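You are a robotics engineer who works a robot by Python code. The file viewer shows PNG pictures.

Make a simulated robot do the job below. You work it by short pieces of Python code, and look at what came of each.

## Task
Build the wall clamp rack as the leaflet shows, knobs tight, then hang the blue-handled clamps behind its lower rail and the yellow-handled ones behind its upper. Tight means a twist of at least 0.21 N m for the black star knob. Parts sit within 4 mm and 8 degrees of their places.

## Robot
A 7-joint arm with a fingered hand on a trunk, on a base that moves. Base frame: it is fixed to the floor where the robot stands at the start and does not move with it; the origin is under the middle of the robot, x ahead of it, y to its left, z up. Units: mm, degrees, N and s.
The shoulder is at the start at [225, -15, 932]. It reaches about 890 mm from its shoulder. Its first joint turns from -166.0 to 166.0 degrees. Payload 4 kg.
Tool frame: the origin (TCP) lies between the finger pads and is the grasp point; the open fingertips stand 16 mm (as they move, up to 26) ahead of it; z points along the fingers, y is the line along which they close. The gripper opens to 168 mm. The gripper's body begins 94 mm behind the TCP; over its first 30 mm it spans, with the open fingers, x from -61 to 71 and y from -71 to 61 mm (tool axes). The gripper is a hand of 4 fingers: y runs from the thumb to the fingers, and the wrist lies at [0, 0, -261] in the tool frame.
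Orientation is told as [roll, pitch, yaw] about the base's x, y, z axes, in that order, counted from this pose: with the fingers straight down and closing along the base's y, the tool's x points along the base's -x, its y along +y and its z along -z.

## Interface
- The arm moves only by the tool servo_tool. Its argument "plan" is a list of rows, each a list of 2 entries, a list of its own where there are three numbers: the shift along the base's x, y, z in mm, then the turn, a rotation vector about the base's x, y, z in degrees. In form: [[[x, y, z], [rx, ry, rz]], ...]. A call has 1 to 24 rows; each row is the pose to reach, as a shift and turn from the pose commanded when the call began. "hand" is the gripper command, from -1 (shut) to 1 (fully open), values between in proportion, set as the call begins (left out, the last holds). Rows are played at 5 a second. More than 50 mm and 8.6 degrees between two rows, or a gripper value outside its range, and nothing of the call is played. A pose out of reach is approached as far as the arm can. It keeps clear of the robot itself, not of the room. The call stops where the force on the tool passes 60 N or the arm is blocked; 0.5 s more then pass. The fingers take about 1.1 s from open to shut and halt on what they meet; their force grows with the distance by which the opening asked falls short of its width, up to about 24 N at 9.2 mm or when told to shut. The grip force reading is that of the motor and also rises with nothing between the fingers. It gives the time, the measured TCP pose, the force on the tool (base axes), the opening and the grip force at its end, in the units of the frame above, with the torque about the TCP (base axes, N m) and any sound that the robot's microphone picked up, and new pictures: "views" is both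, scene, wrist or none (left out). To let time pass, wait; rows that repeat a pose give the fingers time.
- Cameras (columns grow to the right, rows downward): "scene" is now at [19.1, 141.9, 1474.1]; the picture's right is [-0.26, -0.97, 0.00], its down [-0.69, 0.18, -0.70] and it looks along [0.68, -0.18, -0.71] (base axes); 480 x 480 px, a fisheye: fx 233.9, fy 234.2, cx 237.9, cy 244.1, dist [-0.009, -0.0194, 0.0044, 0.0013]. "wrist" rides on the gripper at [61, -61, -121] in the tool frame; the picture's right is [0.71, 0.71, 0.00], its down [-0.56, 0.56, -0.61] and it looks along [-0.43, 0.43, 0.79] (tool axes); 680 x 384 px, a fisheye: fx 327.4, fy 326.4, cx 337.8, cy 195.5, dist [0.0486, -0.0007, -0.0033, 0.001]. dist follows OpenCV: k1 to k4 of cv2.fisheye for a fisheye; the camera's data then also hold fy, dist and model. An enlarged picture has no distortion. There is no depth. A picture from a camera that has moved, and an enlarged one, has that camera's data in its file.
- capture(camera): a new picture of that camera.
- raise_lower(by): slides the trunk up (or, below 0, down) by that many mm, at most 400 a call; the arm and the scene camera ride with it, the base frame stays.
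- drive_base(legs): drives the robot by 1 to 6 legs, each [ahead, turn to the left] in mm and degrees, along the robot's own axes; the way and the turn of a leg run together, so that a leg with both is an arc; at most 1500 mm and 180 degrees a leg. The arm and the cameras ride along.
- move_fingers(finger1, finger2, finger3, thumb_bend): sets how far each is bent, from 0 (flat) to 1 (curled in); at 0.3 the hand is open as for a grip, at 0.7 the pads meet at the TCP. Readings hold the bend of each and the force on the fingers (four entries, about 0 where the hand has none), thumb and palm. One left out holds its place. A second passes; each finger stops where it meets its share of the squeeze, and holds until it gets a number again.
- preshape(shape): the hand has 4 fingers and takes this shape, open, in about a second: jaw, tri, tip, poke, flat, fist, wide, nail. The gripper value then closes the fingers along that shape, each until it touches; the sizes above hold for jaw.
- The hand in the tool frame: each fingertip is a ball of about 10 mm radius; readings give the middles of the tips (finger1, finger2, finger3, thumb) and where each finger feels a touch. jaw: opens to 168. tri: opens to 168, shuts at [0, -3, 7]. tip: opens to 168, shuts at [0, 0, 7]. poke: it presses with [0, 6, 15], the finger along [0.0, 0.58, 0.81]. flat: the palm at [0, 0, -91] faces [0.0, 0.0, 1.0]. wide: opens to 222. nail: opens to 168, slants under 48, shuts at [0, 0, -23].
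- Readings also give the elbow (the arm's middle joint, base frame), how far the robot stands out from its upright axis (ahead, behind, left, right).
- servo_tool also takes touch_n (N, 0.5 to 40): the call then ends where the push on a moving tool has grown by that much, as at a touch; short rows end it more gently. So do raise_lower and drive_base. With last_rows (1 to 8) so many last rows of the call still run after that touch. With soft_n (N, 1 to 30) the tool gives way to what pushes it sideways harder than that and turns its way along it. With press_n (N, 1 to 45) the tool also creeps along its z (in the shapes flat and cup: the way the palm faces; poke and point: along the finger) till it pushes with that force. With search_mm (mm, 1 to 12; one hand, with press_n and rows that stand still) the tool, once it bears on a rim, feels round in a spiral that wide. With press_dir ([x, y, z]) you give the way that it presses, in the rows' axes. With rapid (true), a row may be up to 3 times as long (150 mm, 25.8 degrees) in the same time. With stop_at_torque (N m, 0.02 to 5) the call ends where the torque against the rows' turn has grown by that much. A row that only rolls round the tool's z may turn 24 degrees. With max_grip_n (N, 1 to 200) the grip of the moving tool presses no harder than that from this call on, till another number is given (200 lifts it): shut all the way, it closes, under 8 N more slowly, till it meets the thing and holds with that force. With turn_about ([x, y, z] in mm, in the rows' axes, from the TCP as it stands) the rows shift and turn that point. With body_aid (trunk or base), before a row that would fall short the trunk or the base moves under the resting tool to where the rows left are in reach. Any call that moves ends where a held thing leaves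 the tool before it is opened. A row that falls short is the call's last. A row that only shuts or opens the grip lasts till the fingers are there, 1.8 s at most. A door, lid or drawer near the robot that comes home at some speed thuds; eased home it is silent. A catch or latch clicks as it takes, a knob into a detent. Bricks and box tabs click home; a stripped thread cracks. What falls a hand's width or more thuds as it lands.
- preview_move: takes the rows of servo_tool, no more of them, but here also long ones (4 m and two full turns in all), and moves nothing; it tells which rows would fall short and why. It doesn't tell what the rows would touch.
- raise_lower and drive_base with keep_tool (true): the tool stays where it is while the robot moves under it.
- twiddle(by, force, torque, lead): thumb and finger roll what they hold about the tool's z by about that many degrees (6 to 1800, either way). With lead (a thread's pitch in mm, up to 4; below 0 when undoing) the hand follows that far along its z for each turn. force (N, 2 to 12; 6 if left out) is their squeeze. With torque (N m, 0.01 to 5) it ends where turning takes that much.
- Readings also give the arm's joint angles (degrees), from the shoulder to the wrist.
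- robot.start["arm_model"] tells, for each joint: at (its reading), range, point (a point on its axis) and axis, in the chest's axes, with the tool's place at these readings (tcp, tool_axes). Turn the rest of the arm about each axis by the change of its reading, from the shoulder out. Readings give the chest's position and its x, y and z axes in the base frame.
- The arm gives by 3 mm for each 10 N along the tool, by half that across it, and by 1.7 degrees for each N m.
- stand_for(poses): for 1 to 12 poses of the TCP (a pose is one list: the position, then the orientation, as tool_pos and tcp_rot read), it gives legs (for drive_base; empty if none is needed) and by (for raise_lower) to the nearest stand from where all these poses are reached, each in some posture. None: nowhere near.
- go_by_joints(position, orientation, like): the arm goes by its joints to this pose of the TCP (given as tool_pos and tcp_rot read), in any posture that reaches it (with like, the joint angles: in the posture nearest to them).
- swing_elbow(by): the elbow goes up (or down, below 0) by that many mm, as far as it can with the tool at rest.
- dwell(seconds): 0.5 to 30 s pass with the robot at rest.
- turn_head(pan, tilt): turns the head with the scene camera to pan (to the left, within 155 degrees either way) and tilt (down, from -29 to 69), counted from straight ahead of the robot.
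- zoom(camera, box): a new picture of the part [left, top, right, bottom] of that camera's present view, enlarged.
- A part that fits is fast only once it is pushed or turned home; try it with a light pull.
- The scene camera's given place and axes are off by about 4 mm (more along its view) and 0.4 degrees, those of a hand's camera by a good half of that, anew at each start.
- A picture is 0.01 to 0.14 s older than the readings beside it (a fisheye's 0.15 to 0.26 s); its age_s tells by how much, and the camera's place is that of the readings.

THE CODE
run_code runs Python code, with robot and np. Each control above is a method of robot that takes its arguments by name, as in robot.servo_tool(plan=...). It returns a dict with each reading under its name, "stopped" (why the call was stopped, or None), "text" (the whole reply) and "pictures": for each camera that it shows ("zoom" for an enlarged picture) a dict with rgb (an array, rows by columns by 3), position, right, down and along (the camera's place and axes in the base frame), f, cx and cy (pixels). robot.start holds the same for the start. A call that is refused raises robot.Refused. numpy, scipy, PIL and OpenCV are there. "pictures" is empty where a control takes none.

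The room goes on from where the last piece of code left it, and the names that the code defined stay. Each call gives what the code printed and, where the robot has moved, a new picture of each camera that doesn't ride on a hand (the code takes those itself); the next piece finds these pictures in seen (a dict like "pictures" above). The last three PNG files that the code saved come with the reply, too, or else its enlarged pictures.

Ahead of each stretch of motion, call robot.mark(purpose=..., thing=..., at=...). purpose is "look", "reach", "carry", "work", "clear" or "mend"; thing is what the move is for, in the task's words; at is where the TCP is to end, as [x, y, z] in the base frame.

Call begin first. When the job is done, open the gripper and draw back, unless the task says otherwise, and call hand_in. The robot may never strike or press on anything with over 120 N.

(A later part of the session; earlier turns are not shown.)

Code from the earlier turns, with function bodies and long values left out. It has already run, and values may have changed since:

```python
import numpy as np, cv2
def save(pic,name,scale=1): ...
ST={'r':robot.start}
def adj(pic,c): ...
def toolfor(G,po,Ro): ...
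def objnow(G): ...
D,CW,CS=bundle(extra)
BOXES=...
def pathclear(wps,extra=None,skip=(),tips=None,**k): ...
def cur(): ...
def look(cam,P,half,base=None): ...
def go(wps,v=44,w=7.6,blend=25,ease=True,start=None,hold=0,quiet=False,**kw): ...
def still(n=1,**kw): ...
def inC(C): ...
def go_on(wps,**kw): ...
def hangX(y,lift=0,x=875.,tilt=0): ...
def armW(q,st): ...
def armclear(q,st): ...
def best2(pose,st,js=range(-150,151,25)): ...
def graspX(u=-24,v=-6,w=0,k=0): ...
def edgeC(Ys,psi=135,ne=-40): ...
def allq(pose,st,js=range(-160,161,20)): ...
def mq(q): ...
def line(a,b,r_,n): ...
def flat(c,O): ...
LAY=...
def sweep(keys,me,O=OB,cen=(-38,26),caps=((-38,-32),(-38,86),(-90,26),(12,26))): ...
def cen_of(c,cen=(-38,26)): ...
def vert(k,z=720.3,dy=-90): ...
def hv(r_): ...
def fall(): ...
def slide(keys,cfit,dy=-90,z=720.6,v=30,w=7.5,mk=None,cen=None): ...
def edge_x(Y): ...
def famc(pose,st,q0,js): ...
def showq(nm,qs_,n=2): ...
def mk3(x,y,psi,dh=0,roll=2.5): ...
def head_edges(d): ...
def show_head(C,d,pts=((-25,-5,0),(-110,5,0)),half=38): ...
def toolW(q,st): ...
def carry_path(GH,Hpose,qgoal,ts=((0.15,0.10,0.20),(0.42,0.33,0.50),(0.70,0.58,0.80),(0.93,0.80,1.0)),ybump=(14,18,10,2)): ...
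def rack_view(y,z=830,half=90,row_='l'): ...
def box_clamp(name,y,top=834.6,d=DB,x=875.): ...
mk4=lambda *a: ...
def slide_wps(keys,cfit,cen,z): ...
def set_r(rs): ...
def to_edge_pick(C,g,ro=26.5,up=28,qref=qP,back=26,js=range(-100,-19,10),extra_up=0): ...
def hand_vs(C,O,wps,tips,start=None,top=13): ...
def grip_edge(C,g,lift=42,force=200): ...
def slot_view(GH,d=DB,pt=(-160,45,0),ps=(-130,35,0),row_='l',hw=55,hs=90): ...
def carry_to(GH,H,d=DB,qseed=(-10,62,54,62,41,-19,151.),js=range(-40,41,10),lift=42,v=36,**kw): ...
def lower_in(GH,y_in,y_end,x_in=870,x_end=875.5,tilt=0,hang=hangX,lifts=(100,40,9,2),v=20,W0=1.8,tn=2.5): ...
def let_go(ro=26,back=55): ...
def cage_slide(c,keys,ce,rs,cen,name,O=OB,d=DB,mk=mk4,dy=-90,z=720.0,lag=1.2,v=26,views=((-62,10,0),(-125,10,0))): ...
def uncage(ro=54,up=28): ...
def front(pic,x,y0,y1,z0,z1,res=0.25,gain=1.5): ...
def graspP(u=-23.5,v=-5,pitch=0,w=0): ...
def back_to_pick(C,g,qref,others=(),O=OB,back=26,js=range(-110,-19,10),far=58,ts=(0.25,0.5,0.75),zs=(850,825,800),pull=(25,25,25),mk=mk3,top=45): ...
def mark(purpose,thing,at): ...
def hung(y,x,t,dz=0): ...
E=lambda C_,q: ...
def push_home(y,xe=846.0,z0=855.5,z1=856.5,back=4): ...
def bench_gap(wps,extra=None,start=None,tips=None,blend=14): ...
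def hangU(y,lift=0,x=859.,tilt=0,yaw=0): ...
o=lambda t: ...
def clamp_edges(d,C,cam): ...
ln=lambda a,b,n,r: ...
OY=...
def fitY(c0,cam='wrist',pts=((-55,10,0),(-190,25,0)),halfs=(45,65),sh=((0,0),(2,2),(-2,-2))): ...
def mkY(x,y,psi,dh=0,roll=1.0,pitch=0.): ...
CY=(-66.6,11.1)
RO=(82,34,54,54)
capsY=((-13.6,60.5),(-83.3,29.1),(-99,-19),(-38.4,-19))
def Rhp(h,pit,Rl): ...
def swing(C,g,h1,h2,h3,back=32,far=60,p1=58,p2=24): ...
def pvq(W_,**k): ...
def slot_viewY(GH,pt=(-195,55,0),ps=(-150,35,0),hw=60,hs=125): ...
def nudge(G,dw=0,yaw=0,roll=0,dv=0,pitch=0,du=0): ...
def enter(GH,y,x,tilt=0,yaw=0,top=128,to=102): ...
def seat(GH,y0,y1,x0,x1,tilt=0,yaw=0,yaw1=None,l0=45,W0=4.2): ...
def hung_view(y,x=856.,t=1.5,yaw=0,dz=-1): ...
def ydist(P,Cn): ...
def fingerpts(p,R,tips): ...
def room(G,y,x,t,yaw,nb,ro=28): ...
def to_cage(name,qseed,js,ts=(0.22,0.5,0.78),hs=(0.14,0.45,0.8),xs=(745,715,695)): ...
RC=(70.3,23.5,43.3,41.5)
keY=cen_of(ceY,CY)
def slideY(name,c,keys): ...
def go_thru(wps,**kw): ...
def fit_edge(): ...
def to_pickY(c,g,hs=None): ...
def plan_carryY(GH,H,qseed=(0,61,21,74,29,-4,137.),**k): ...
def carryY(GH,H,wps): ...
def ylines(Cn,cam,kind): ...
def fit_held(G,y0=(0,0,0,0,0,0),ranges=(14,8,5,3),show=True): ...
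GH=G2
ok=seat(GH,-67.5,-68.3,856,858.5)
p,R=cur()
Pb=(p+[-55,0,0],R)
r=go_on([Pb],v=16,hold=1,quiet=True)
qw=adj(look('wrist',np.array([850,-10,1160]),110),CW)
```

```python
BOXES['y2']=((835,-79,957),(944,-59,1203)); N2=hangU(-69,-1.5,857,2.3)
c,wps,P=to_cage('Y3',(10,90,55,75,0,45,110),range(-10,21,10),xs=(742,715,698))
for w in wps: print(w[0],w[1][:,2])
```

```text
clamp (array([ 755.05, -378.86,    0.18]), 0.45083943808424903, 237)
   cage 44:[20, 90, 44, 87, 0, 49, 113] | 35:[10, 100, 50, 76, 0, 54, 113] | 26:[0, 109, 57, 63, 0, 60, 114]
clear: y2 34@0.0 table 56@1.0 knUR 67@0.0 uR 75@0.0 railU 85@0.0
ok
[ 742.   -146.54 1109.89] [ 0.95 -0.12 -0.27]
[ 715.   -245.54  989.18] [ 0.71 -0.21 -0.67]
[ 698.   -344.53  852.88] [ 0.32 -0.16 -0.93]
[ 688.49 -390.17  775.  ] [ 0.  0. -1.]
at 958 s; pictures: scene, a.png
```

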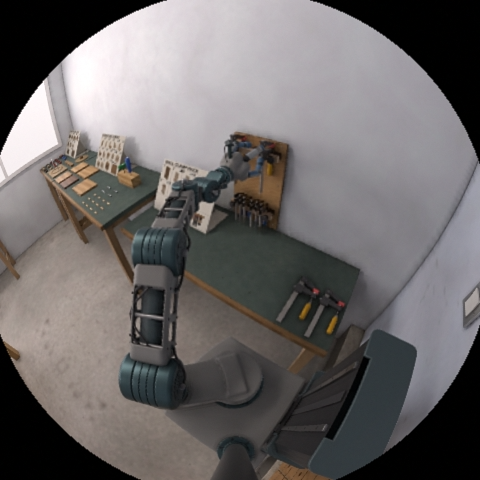

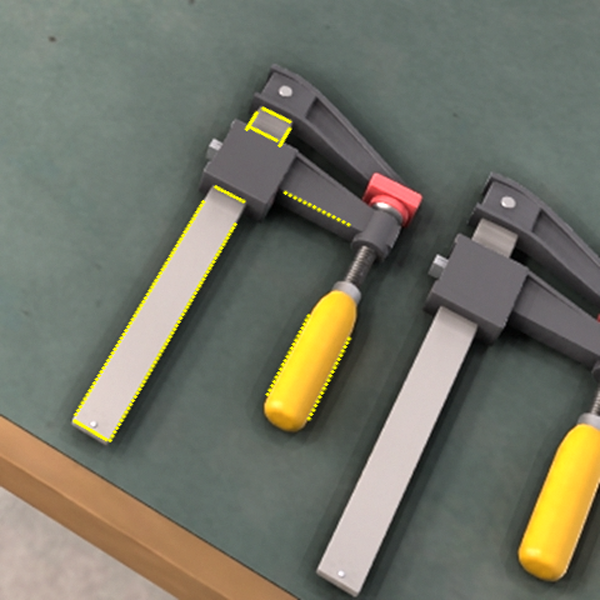

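```python
mark('reach','yellow-handled clamp',P[0]); r=go_thru(wps,v=42,w=7.5,blend=25,hand=hv(58),quiet=True); r=set_r(RO); fall(); print(r['joint angles'],(cur()[0]-wps[-1][0]).round(1))
cW,im=fitY(c); save(im,'a.png'); print(cW-c)
```

```text
t 962.7 tips [[81.0, -0.0, 7.0], [0.0, 35.0, 7.0], [-54.0, 0.0, 7.0], [-0.0, -54.0, 6.0]] ff [0.1, 0.0, 0.1, 0.1, 0.0, 0.0] F [ 0.  -0.2  0.3] T [0.01, 0.01, -0.02] 
[1.2, 107.7, 56.3, 64.2, 0.0, 59.2, 113.8] [1.  0.2 1.5]
clamp (array([ 755.62, -378.66,   -0.06]), 1.0827106040602266, 105)
[ 0.57  0.2  -0.24]
at 963 s; pictures: scene, a.png
```

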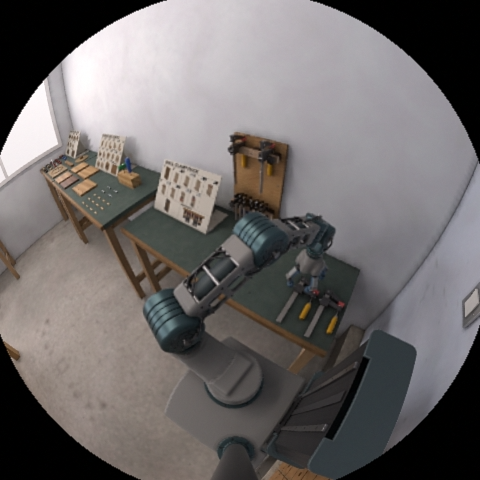

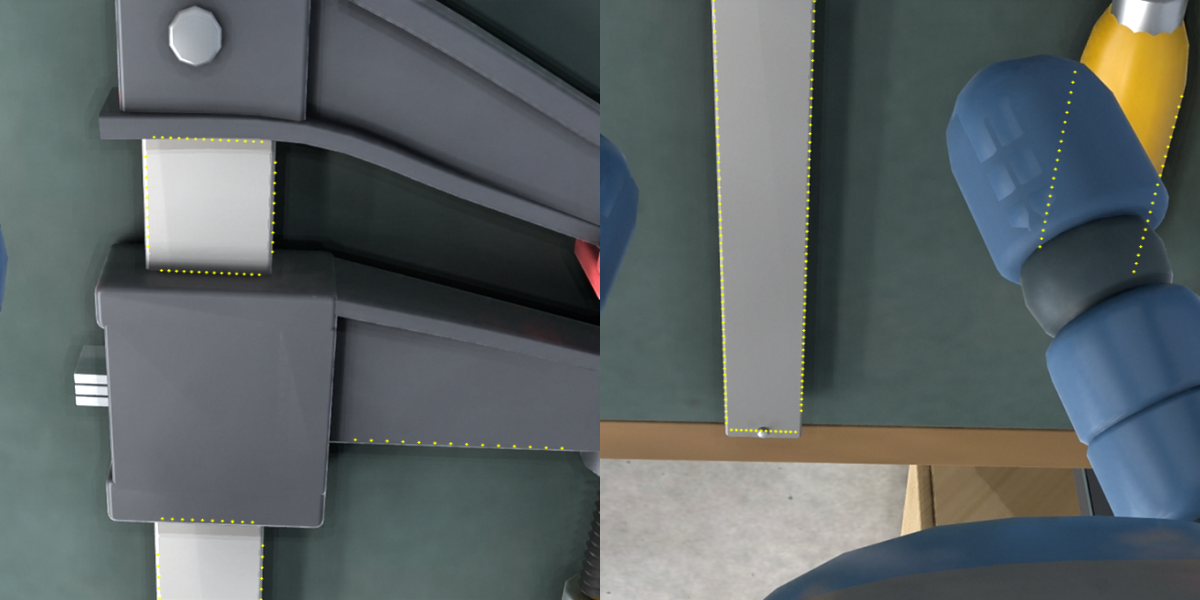

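```python
def slideY(name,c,keys):
    k0=cen_of(c,CY); sweep([k0]+keys+[keY],name,O=OY,cen=CY,caps=capsY); P=vert(k0,720,dy=-133)
    r=go([(P[0]+[0,0,28],P[1]),P],v=18,blend=5,quiet=True,hold=1); print('err',(cur()[0]-P[0]).round(1),r['finger forces'],r['stopped'] or '')
    if max(r['finger forces'])>1.5 or r['stopped']: fall(); return None
    r=set_r(RC); fall()
    if max(r['finger forces'])>6: return None
    wps=[vert(k,720.3,dy=-133) for k in keys+[keY]]; pathclear(wps,blend=30); res=pvq(wps,v=34,blend=30); print(res)
    if res!='ok': return None
    mark('carry','yellow-handled clamp',wps[-1][0]); r=go_thru(wps,v=34,blend=30,hold=2,quiet=True); fall(); print(r['joint angles'])
    return None if r['stopped'] else fit_edge()
keys=[(684,-280,9),(668,-150,32),(622,-30,68),(545,38,110)]
c=slideY('Y3',(c+cW)/2,keys)
```

```text
sweep: Y4 20
err [-0.1  0.6 -0.7] [0.0, 0.0, 0.0, 0.0, 0.0, 0.0] 
t 965.1 tips [[73.0, -0.0, 7.0], [0.0, 24.0, 8.0], [-44.0, -0.0, 7.0], [0.0, -41.0, 7.0]] ff [0.0, 0.1, 0.1, 0.0, 0.1, 0.1] F [-0.1 -0.1 -0.4] T [0.02, 0.01, 0.01] 
clear: table 0@0.0 c3 104@0.3 knR 107@0.2 c5 112@0.3 leaf 117@0.7
ok
t 970.0 tips [[70.0, 0.0, 8.0], [0.0, 25.0, 6.0], [-42.0, -0.0, 6.0], [-0.0, -41.0, 6.0]] ff [1.2, 2.5, 0.8, 0.0, 0.0, 0.0] F [ 0.6 -0.5  0.4] T [-0.01, 0.0, -0.01] 
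   touch-middle [[-8.9, 1.3, 0.2], [2.5, -5.8, 0.4], [3.8, 6.0, 2.2], None]
[-34.7, 83.5, 57.6, 73.5, 0.1, 48.9, 38.0]
(array([425.97, 102.77, 132.52]), 0.8326973453861819, 123)
at 970 s; pictures: scene, a.png
```

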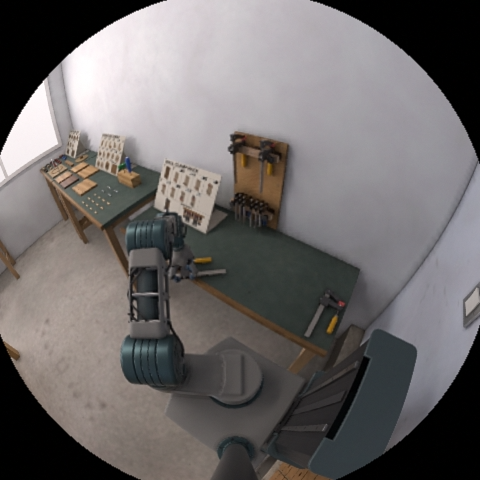

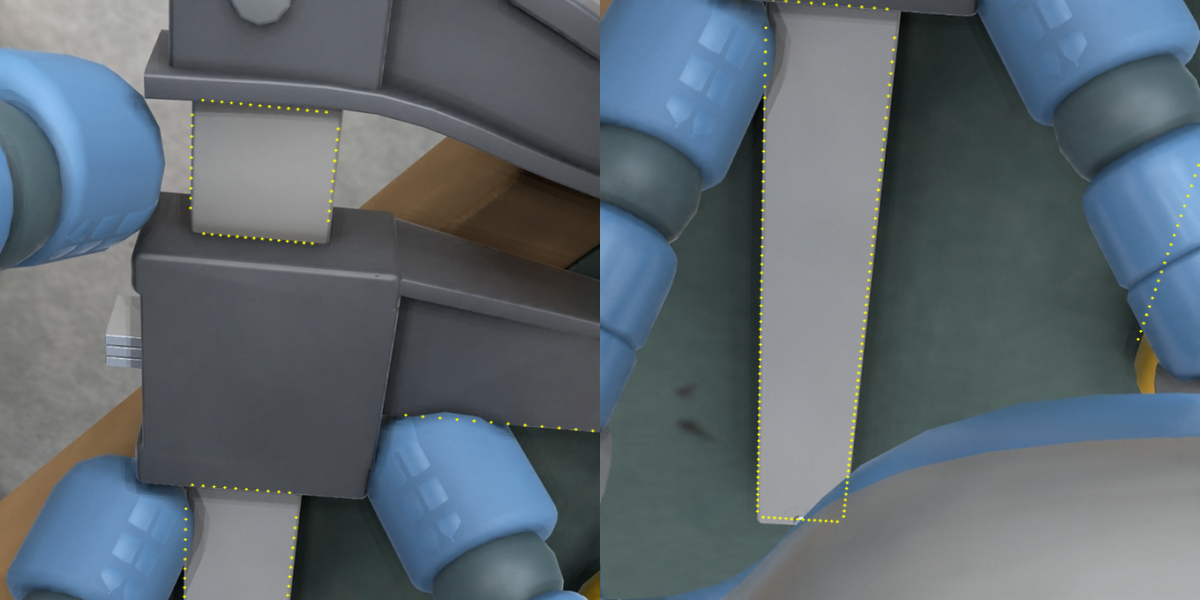

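```python
LAY['Y3']=(tuple(c),OY); gY=graspX(u=-39.3,v=-5.0,k=-1); c2=to_pickY(c,gY)
```

```text
hand from clamp 16, bench 31
ok
ok
t 975.7 tips [[31.0, 0.0, 6.0], [1.0, 31.0, 7.0], [-32.0, -0.0, 7.0], [-0.0, -32.0, 7.0]] ff [0.0, 0.0, 0.0, 0.0, 0.1, 0.0] F [ 0.6  0.2 -0.7] T [0.01, -0.02, -0.01] 
[-95.3, 116.9, 105.3, 64.2, 70.9, -62.8, 113.1] [0.5 0.1 0.1]
clamp (array([425.89, 102.32, 132.7 ]), 0.062271699438840894, 231)
at 976 s; pictures: scene, b.png, a.png
```

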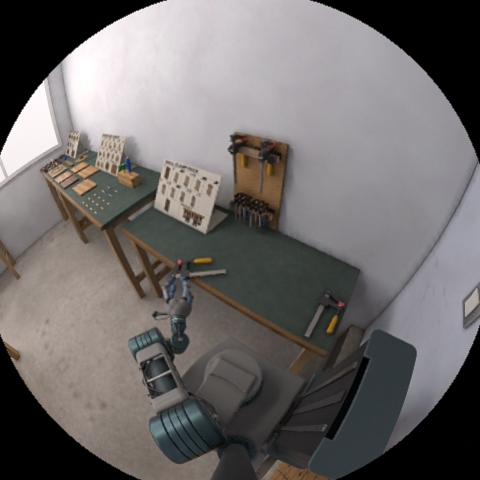

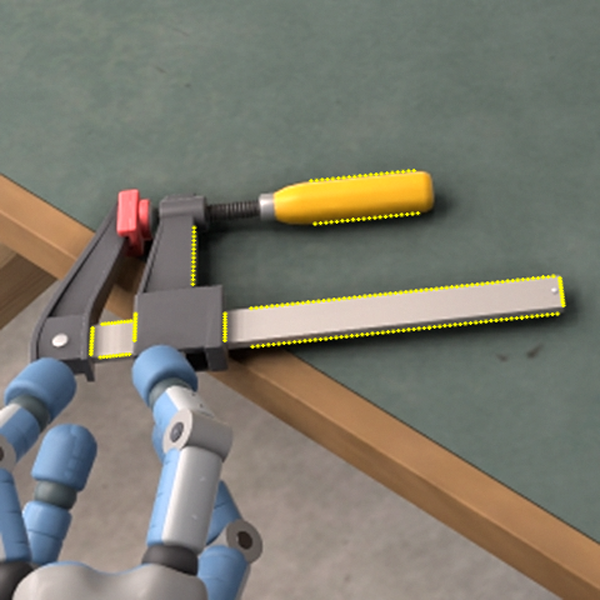

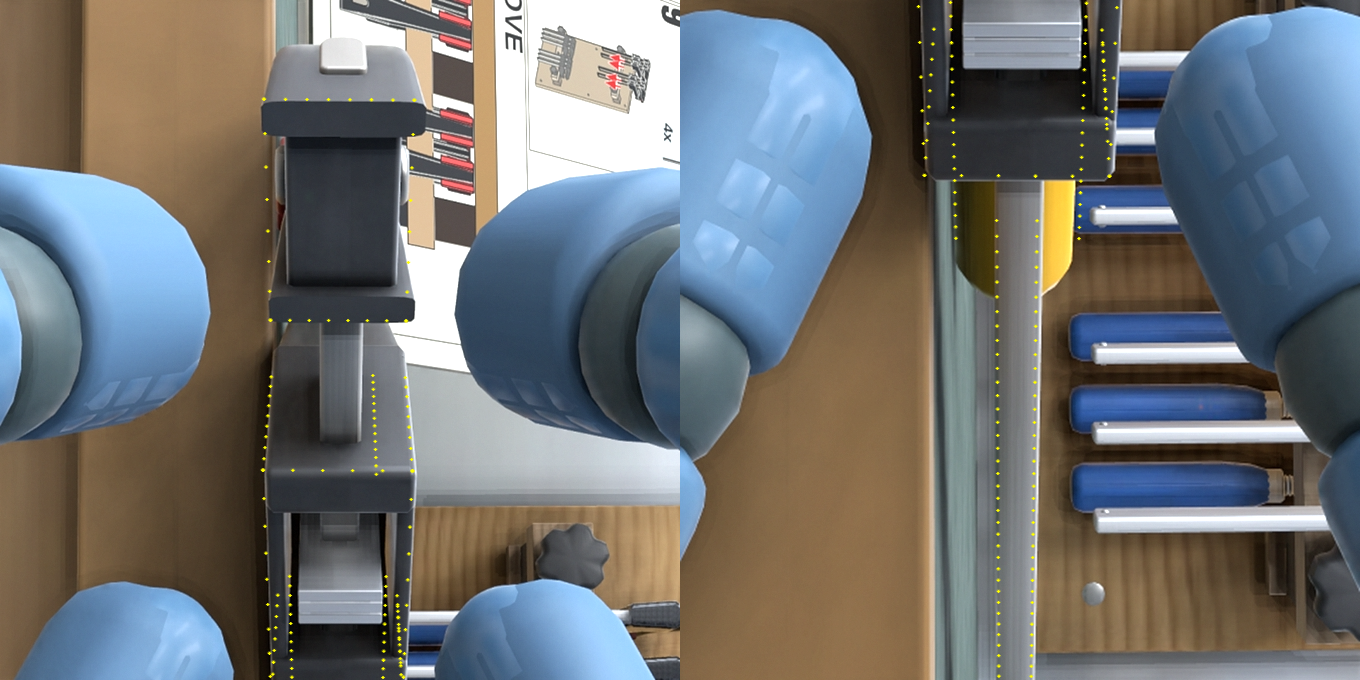

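```python
C=mkY(*c2,roll=0.4); GH0=grip_edge(C,gY); print(GH0 is not None, ST['r']['joint angles'])
def carryY(GH,H,wps,v=32,w=6):
    mark('carry','yellow-handled clamp',H[0]); r=go(wps[:1],v=18,quiet=True)
    if r['stopped'] or min(r['finger forces'][i] for i in (0,1,2,4))<15: fall(); return False
    r=go(wps[1:],v=v,w=w,blend=25,hold=2,quiet=True); fall(); print(r['joint angles'],(cur()[0]-H[0]).round(1)); slot_viewY(GH); return not r['stopped']
ok=False
if GH0 is not None and min(ST['r']['finger forces'][i] for i in (0,1,2,4))>19:
    GH=nudge(GH0,dw=0.3,yaw=1.1); H=toolfor(GH,*hangU(-28,137,852,0,-1.5)); wps,ok=plan_carryY(GH,H,yb=(0,0,-3,-3)); LAY.pop('Y3')
    if ok: ok=carryY(GH,H,wps)
    if ok: G2=fit_held(GH)
```

```text
err [-0.3  0.7 -0.3] 
t 979.4 tips [[19.0, 1.0, 6.0], [0.0, 23.0, 6.0], [-23.0, 0.0, 6.0], [-0.0, -19.0, 5.0]] ff [22.2, 22.0, 23.1, 0.0, 20.3, 0.0] F [0.7 0.1 0.8] T [0.04, -0.01, -0.04] 
   touch-middle [[-4.3, -5.0, 0.4], [-4.7, -4.7, -0.8], [5.2, 3.7, -0.5], [4.4, 4.1, -0.2]]
True [-86.0, 112.3, 102.9, 65.3, 62.9, -66.3, 105.6]
goal 45 [-10.  63.  27.  59.  39.   3. 133.]
clear: board 11@1.0 y2 17@0.9 railU 17@1.0 usM 18@1.0 table 25@0.0
24 rows; every row is in reach
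fingertips at the last pose, as now bent (base frame): [[842.0, 76.0, 1314.0], [843.0, 74.0, 1285.0], [840.0, 106.0, 1285.0], [839.0, 103.0, 1314.0]]
True (np.float64(36.9), 0)
t 987.2 tips [[19.0, 1.0, 6.0], [-0.0, 22.0, 6.0], [-23.0, 0.0, 6.0], [-0.0, -19.0, 5.0]] ff [28.8, 30.3, 31.1, 0.0, 28.0, 0.0] F [ 0.2  0.4 -4. ] T [-0.0, 0.18, 0.05] 
   touch-middle [[-3.9, -4.5, 0.5], [-4.1, -3.8, 1.3], [5.0, 3.5, 0.8], [4.5, 3.6, 0.1]]
[-14.6, 71.2, 45.0, 28.8, 36.9, 13.0, 125.0] [-0.5  0.3 -0.2]
dw yaw roll dv pitch du [ 0.67  3.1   0.36  1.36 -1.24 -3.49] res 0.29 156
at 987 s; pictures: scene, a.png, b.png
```

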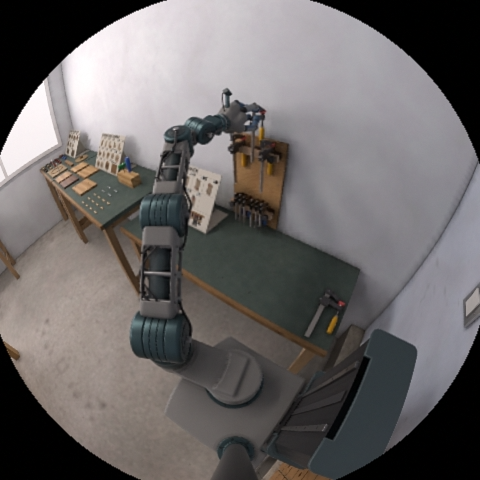

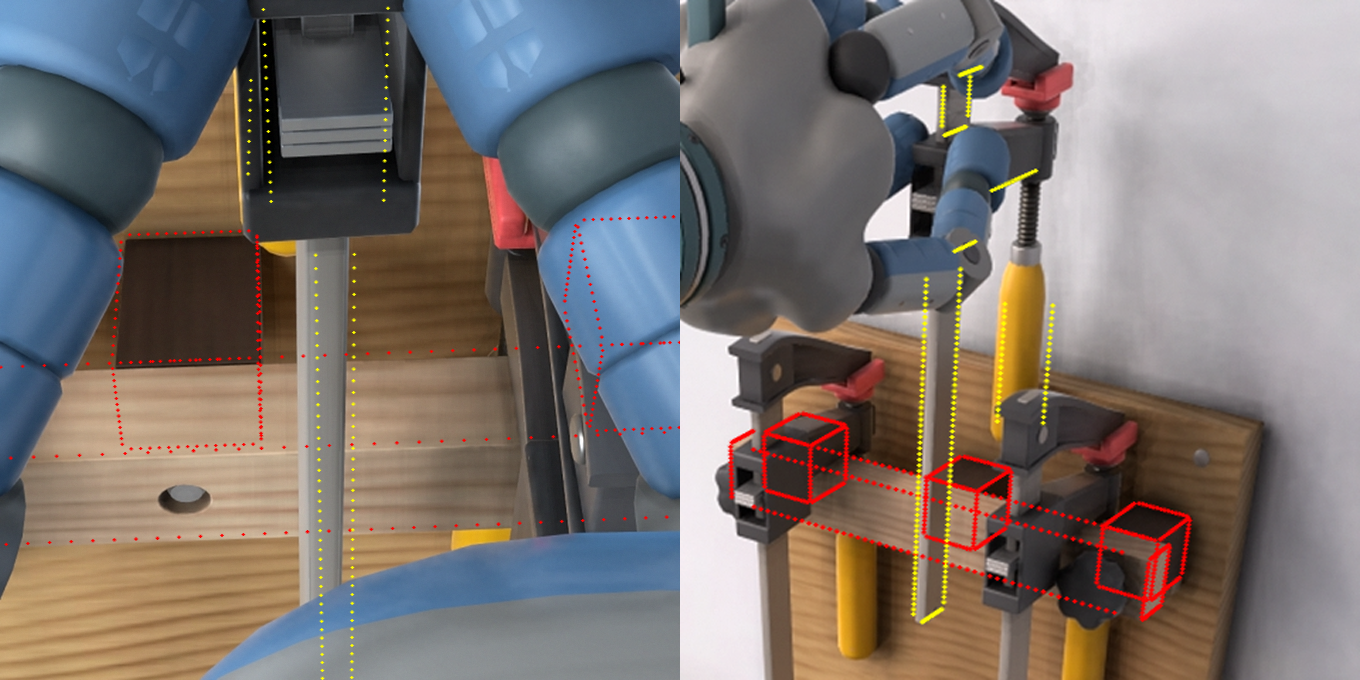

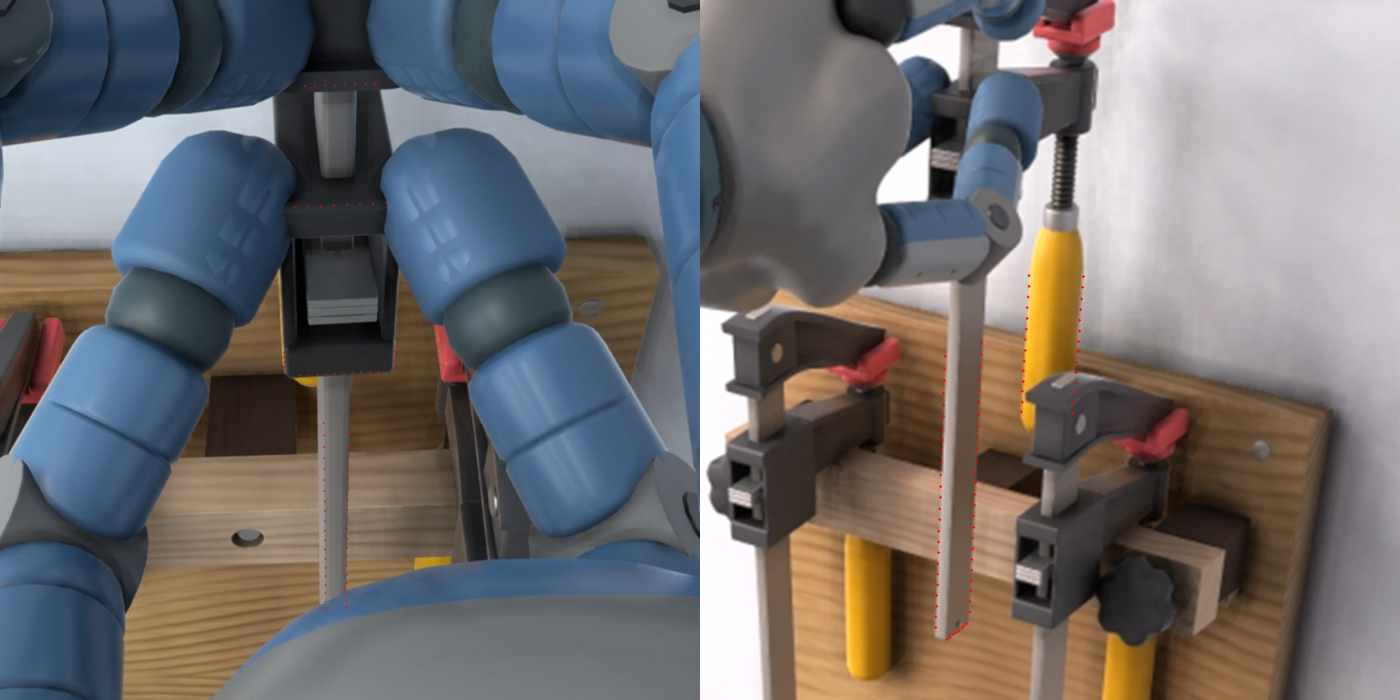

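```python
GH=G2
for x,t in ((856,0),(855,1.5),(854,2.5)): print(x,t,[(yw,tuple(map(float,room(GH,-28,x,t,yw,[N2])))) for yw in (0,-1,-2)])
print(ydist(objnow(GH)[0]+np.array([[-190,71.6,0],[-130,71.6,0]])@objnow(GH)[1].T,N2), (objnow(GH)[0]+objnow(GH)[1]@[-193,71.6,0]))
```

```text
856 0 [(0, (10.2, 7.4)), (-1, (11.8, 8.9)), (-2, (13.4, 10.5))]
855 1.5 [(0, (10.8, 7.9)), (-1, (12.4, 9.5)), (-2, (14.0, 11.0))]
854 2.5 [(0, (11.5, 8.4)), (-1, (13.0, 9.9)), (-2, (14.6, 11.5))]
[34.53 40.19] [ 927.99  -22.87 1145.85]
at 987 s; pictures: none, as the robot has not moved
```

```python
mark('carry','yellow-handled clamp',toolfor(GH,*hangU(-27.5,0,855,1.5,-1.7))[0])
r=go([toolfor(GH,*hangU(-28.3,130,854.5,1,-1.7))],v=6,w=2,quiet=True)
ok=enter(GH,-28.3,854.5,tilt=1,yaw=-1.7,top=120); slot_viewY(GH,pt=(-160,45,0))
```

```text
entered [-0.1 -0.2  0.5] [ 0.6 -0.2 -3.6]
at 991 s; pictures: scene, a.png
```

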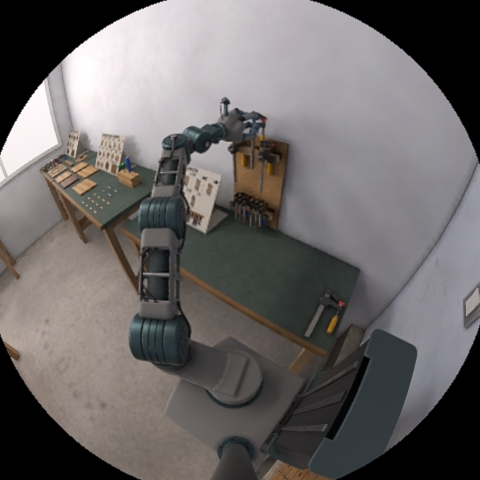

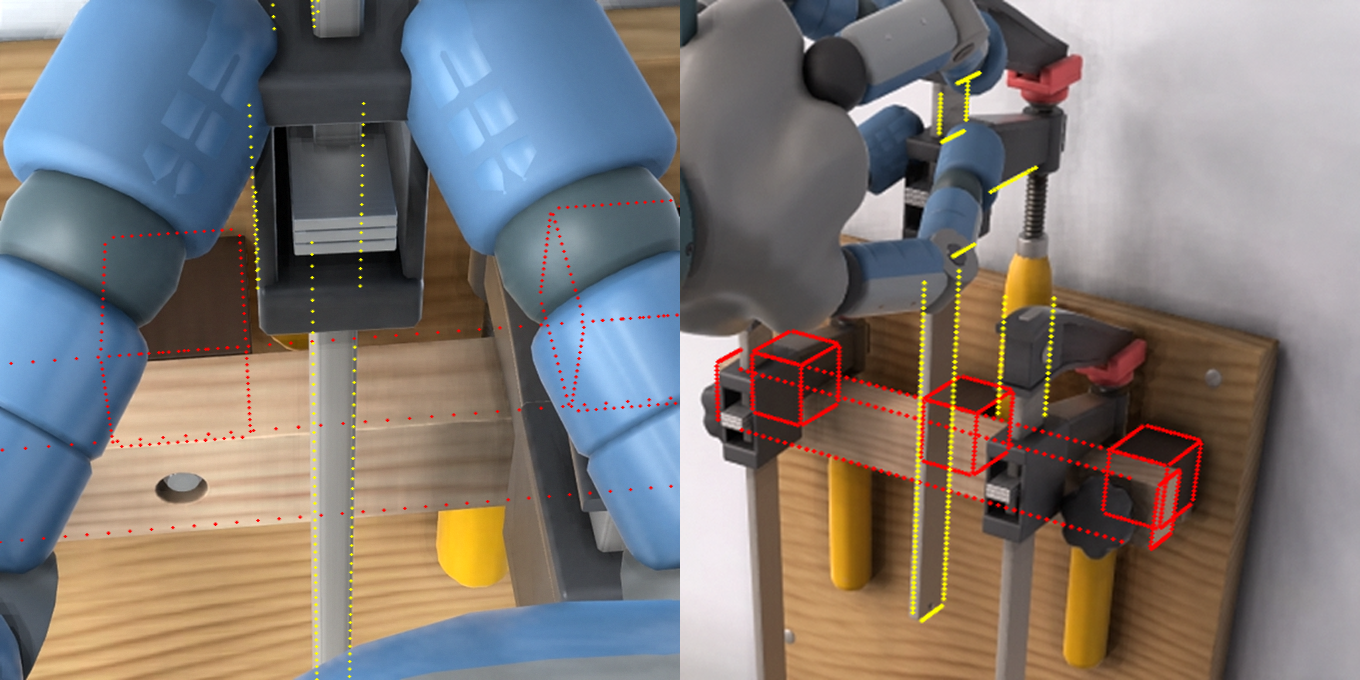

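```python
def seat_feel(GH,y0,y1,x0,x1,tilt,yaw,tn=3.6):
    wps=[toolfor(GH,*hangU(y0,70,x0,tilt,yaw)),toolfor(GH,*hangU(y0,14,x1,tilt,yaw)),toolfor(GH,*hangU(y1,3,x1,tilt,yaw)),toolfor(GH,*hangU(y1,-8,x1,tilt,yaw))]
    r=go(wps,v=5.2,blend=3,quiet=True,touch_n=tn); e=objnow(GH)[0]-hangU(y1,0,x1,tilt,yaw)[0]; print('seat',e.round(1)); fall(); return abs(e[2])<6
ok=seat_feel(GH,-28.2,-27.7,855,855.3,1.5,-1.7); print(ok); slot_viewY(GH,pt=(-60,10,0),ps=(-100,35,0))
```

```text
seat [-1.1  1.9  0. ]
t 996.3 tips [[19.0, 1.0, 6.0], [-0.0, 22.0, 6.0], [-23.0, 0.0, 6.0], [-0.0, -19.0, 5.0]] ff [30.0, 30.0, 30.8, 0.0, 29.4, 0.0] F [ 0.7  0.6 -1.5] T [0.02, 0.03, 0.01] stopped in row 23: the force on the tool changed by as much as was asked; the commanded pose now lies on the row's line, as far along as the tool got
   touch-middle [[-4.0, -4.4, -0.5], [-3.1, -4.0, 0.8], [4.8, 2.8, 1.0], [4.1, 4.0, 0.9]]
True
at 996 s; pictures: scene, a.png
```

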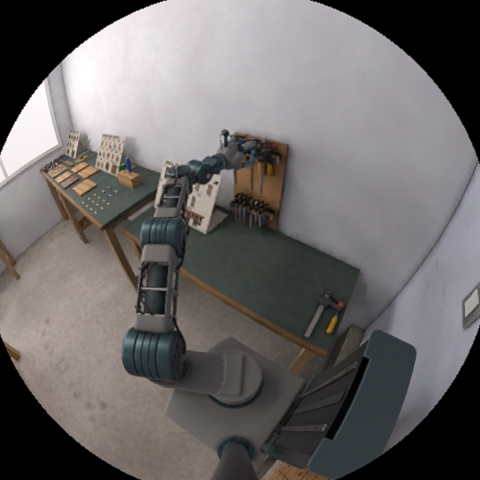

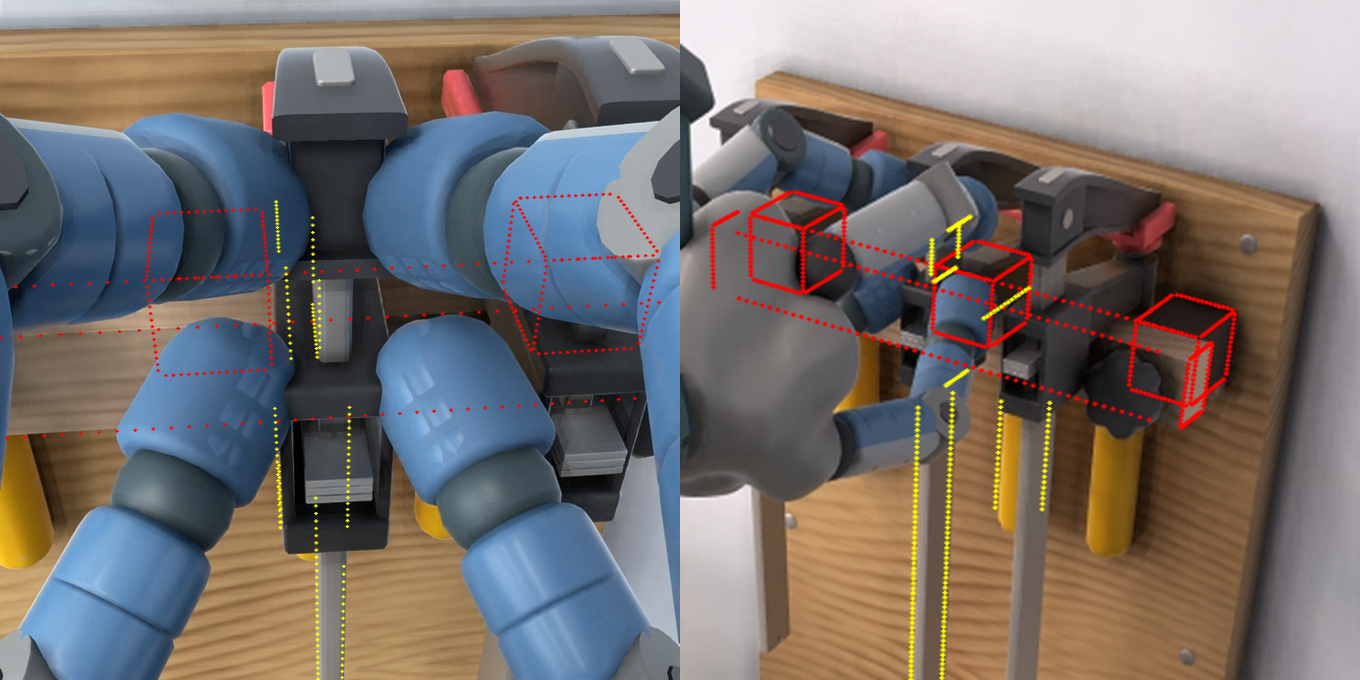

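```python
p,R=cur(); vv=objnow(GH)[1][:,1]*[1,1,0]; Pb=(p-55*vv,R); mark('clear','yellow-handled clamp',Pb[0])
r=still(1,hand=hv(29.5)); fall(); r=go_on([Pb],v=14,hold=1,quiet=True); fall(); print(r['joint angles'])
hung_view(-26.5,x=854.5,t=3.5,yaw=-1.7)
qw=adj(look('wrist',np.array([850,-10,1160]),110),CW); save(front(qw,840,-110,100,1090,1225,res=0.18),'b.png')
```

```text
t 998.0 tips [[28.0, 0.0, 7.0], [0.0, 30.0, 6.0], [-29.0, -0.0, 6.0], [0.0, -29.0, 6.0]] ff [0.0, 0.0, 0.0, 0.0, 0.1, 0.1] F [-0.3  0.1 -0.2] T [-0.01, -0.01, 0.02] 
t 999.6 tips [[28.0, 0.0, 7.0], [0.0, 30.0, 6.0], [-29.0, -0.0, 6.0], [0.0, -29.0, 6.0]] ff [0.0, 0.0, 0.1, 0.0, 0.1, 0.0] F [ 0.2 -0.   0.1] T [0.0, 0.02, 0.0] 
[-43.5, 94.8, 57.5, 36.2, 44.4, -2.8, 137.4]
at 1000 s; pictures: scene, a.png, b.png
```

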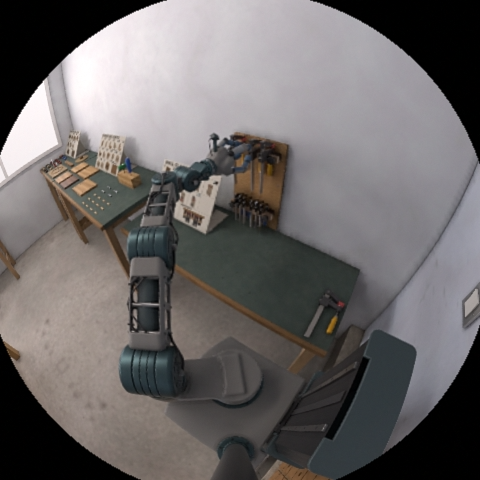

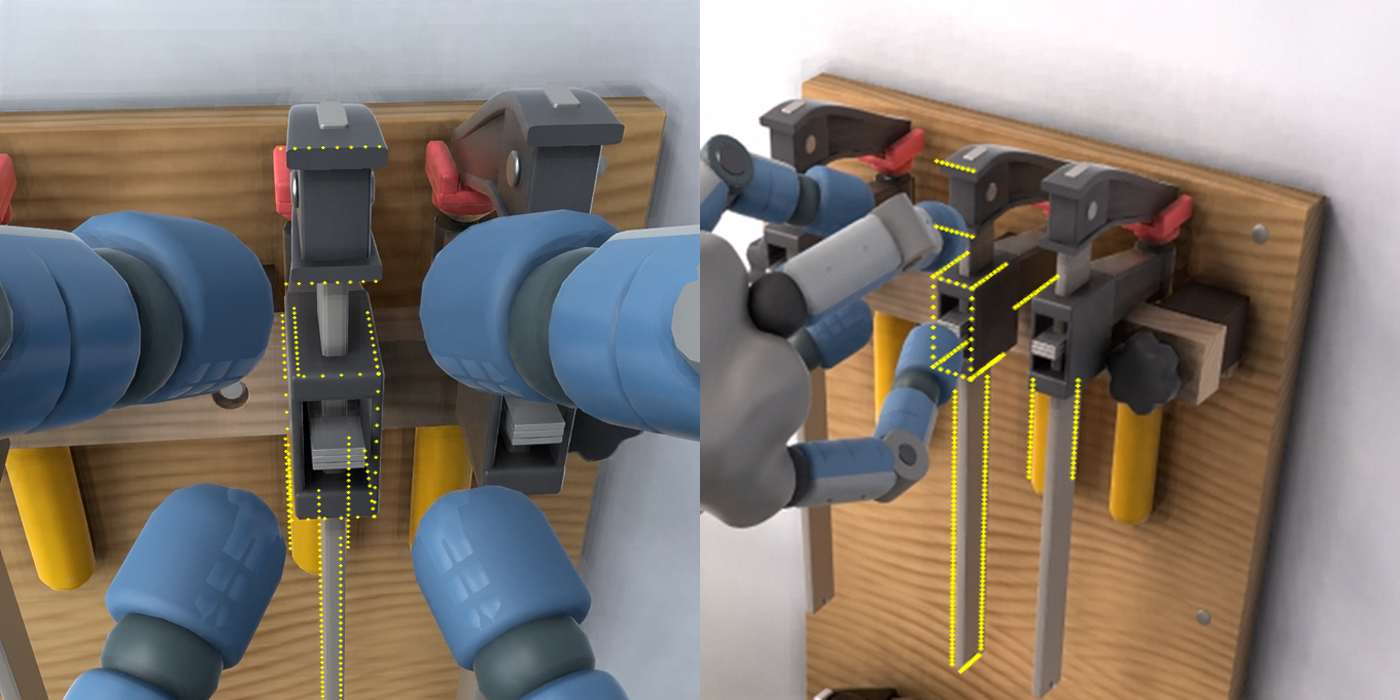

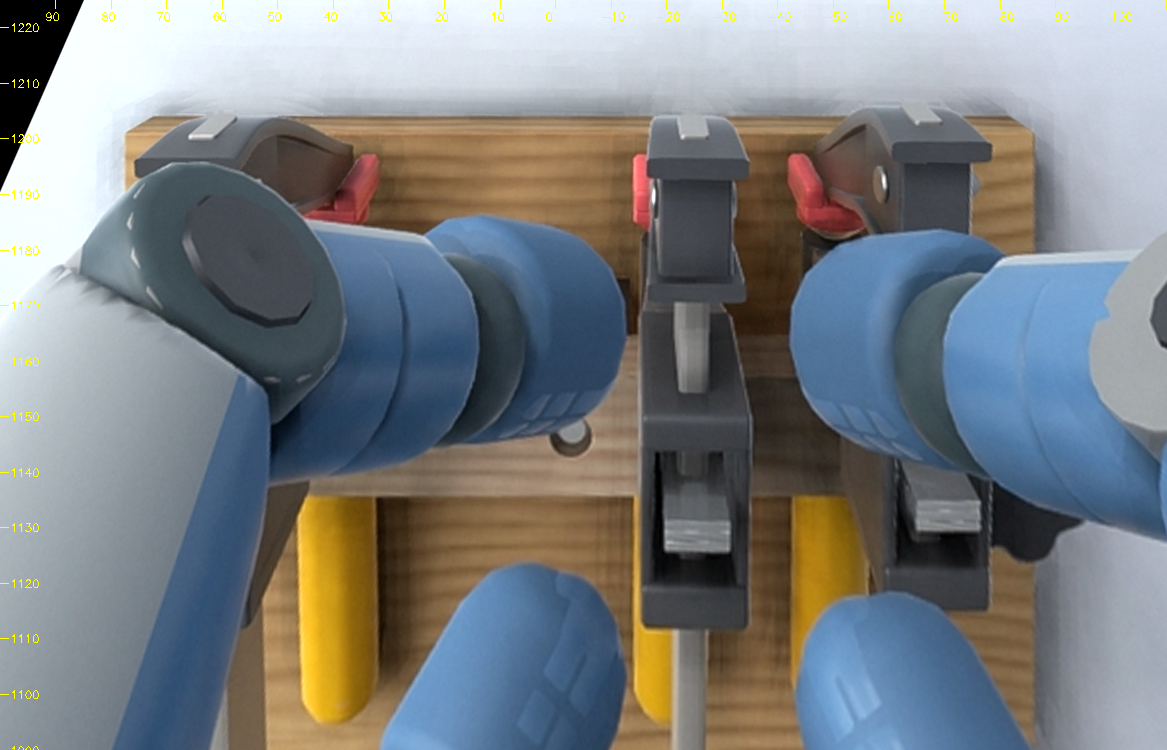

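```python
BOXES['y3']=((833,-36,957),(944,-15,1203)); N3=hangU(-27.2,-1.5,855,3.4,-1.6); N1=hangU(66,-1.5,855,3.5)
c,wps,P=to_cage('Y4',(20,100,55,75,0,50,100),range(10,41,10),xs=(738,715,698))
for w in wps: print(w[0],w[1][:,2])
```

```text
clamp (array([ 755.34, -500.85,    0.18]), 0.4939468956644095, 238)
   cage 51:[40, 84, 45, 87, 0, 49, 99] | 41:[30, 94, 50, 76, 0, 54, 99] | 31:[20, 103, 57, 63, 0, 60, 99]
clear: y3 35@0.0 y2 40@0.0 y1 52@0.0 table 56@1.0 knUR 81@0.0
ok
[ 738.   -140.74 1112.23] [ 0.92 -0.22 -0.31]
[ 715.   -291.66  990.67] [ 0.65 -0.32 -0.69]
[ 698.   -442.58  853.43] [ 0.27 -0.23 -0.94]
[ 688.77 -512.16  775.  ] [ 0.  0. -1.]
at 1000 s; pictures: scene, a.png
```

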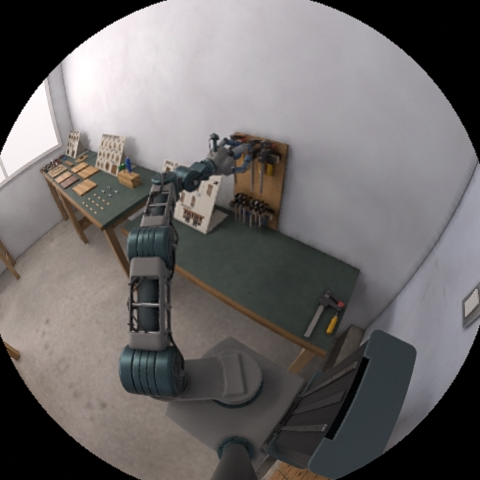

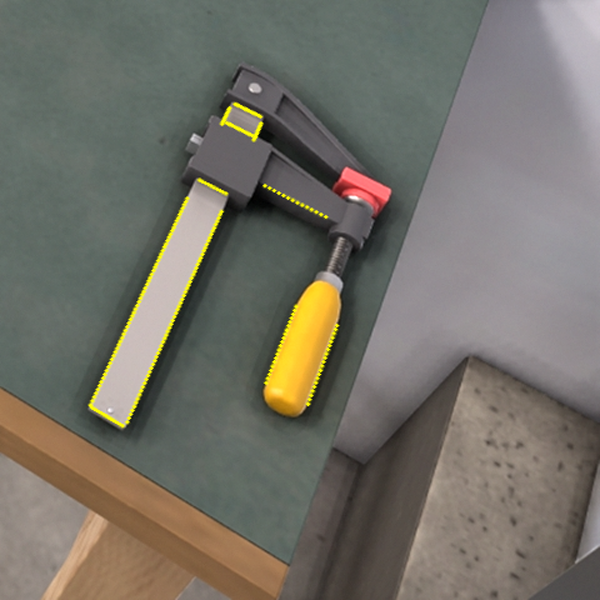

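```python
mark('reach','yellow-handled clamp',P[0]); r=go_thru(wps,v=42,w=7.5,blend=25,hand=hv(58),quiet=True); r=set_r(RO); fall(); print(r['joint angles'],(cur()[0]-wps[-1][0]).round(1))
cW,im=fitY(c); save(im,'a.png'); print(cW-c)
```

```text
t 1004.7 tips [[80.0, -0.0, 5.0], [0.0, 35.0, 7.0], [-54.0, 0.0, 7.0], [0.0, -53.0, 6.0]] ff [0.0, 0.0, 0.1, 0.0, 0.1, 0.0] F [ 0.1 -0.2  0.1] T [0.02, -0.0, 0.01] 
[18.8, 104.0, 58.4, 60.0, 0.2, 61.9, 99.5] [ 1.7  0.3 -0.3]
clamp (array([ 755.32, -500.37,    0.14]), 1.9798632520504673, 92)
[-0.01  0.48 -0.05]
at 1005 s; pictures: scene, a.png
```

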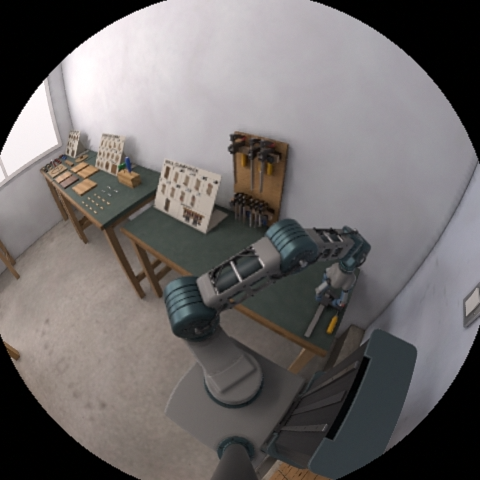

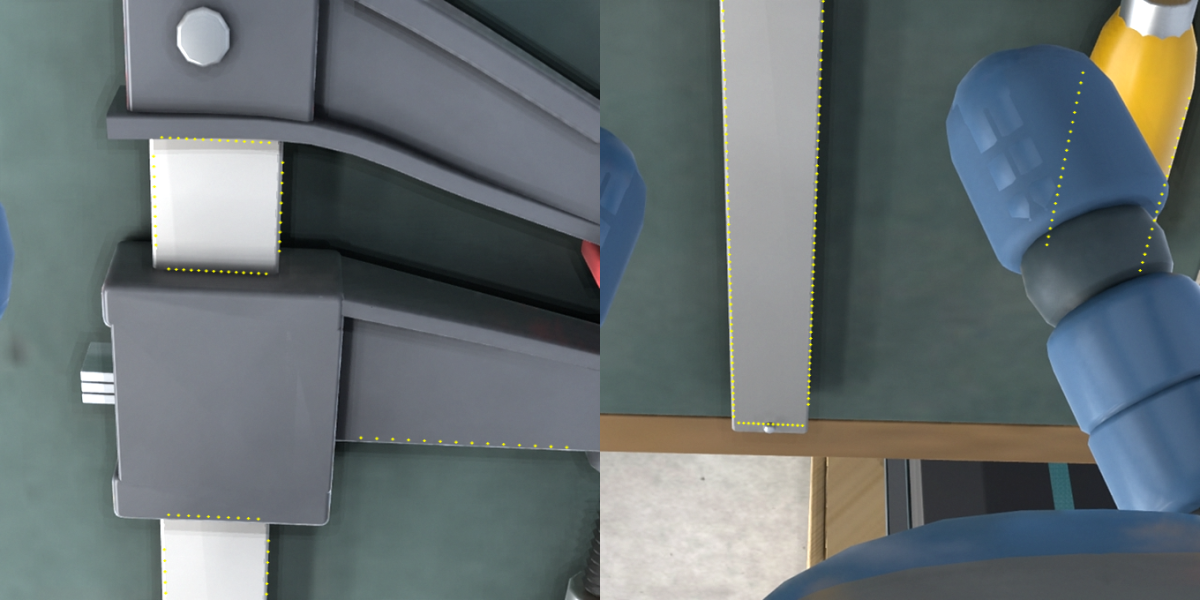

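```python
keys=[(684,-380,9),(668,-215,32),(622,-65,68),(545,28,110)]
c=slideY('Y4',(c+cW)/2,keys)
```

```text
sweep: 
err [ 0.2 -0.8 -0.7] [0.0, 0.0, 0.1, 0.0, 0.0, 0.0] 
t 1007.3 tips [[71.0, -0.0, 6.0], [0.0, 25.0, 7.0], [-43.0, 1.0, 7.0], [-0.0, -40.0, 8.0]] ff [0.2, 0.0, 0.5, 0.1, 1.1, 0.1] F [0.3 0.3 0.2] T [0.01, -0.01, -0.01] 
   touch-middle [[-7.1, 3.3, -0.2], None, [6.3, 5.1, 0.2], [1.8, 5.7, 0.0]]
clear: table -2@0.0 knR 123@0.3 c3 126@0.4 leaf 134@0.7 c5 136@0.4
ok
  (resumed at [631. -98. 721.] )
  (resumed at [590. -27. 720.] )
  (resumed at [526.  39. 722.] )
t 1016.1 tips [[72.0, -0.0, 5.0], [-0.0, 24.0, 7.0], [-44.0, 0.0, 7.0], [-0.0, -41.0, 7.0]] ff [0.5, 1.7, 1.0, 0.1, 0.3, 0.0] F [ 1.5 -0.2  0.6] T [-0.04, 0.02, -0.02] 
   touch-middle [[-10.0, 2.2, 1.1], [2.4, -6.1, -0.2], [5.4, 7.0, 0.4], [-1.3, 9.1, -0.6]]
[-30.9, 79.6, 55.2, 78.3, 0.3, 46.4, 38.1]
(array([426.71, 104.54, 131.24]), 1.4798015969545992, 81)
at 1016 s; pictures: scene, a.png
```

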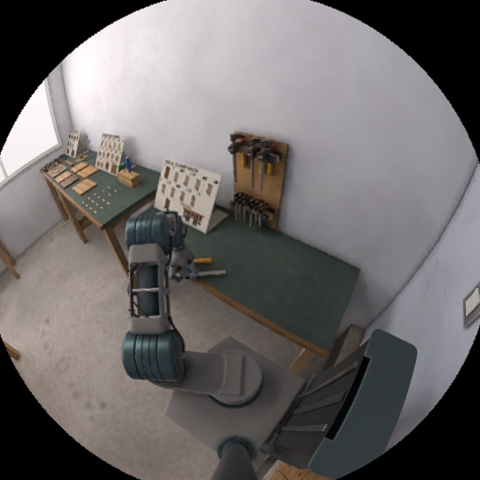

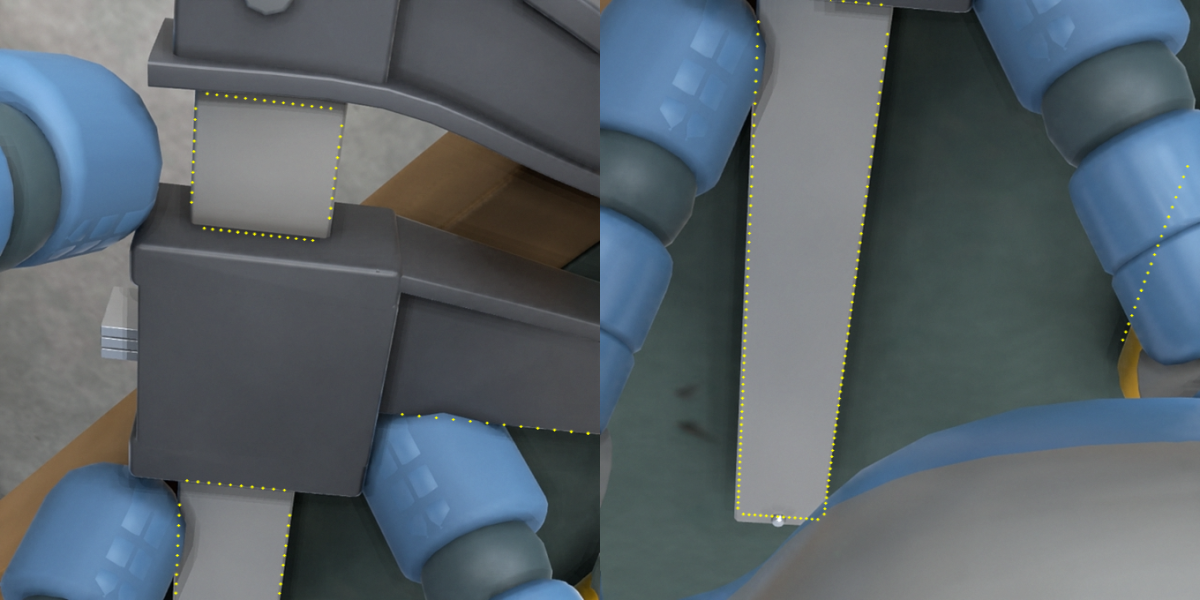

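```python
LAY['Y4']=(tuple(c),OY); gY=graspX(u=-39.5,v=-5.0,k=-1); c2=to_pickY(c,gY)
```

```text
hand from clamp 16, bench 32
ok
ok
t 1022.0 tips [[31.0, 1.0, 5.0], [-0.0, 32.0, 7.0], [-32.0, 0.0, 7.0], [1.0, -32.0, 6.0]] ff [0.0, 0.1, 0.1, 0.0, 0.1, 0.0] F [-0.1  0.3 -0.1] T [0.03, -0.02, -0.01] 
[-93.5, 114.0, 105.5, 64.4, 73.6, -60.7, 115.7] [-0.4 -0.2 -0.2]
clamp (array([426.53, 103.83, 131.4 ]), 0.0342451347195783, 240)
at 1022 s; pictures: scene, b.png, a.png
```

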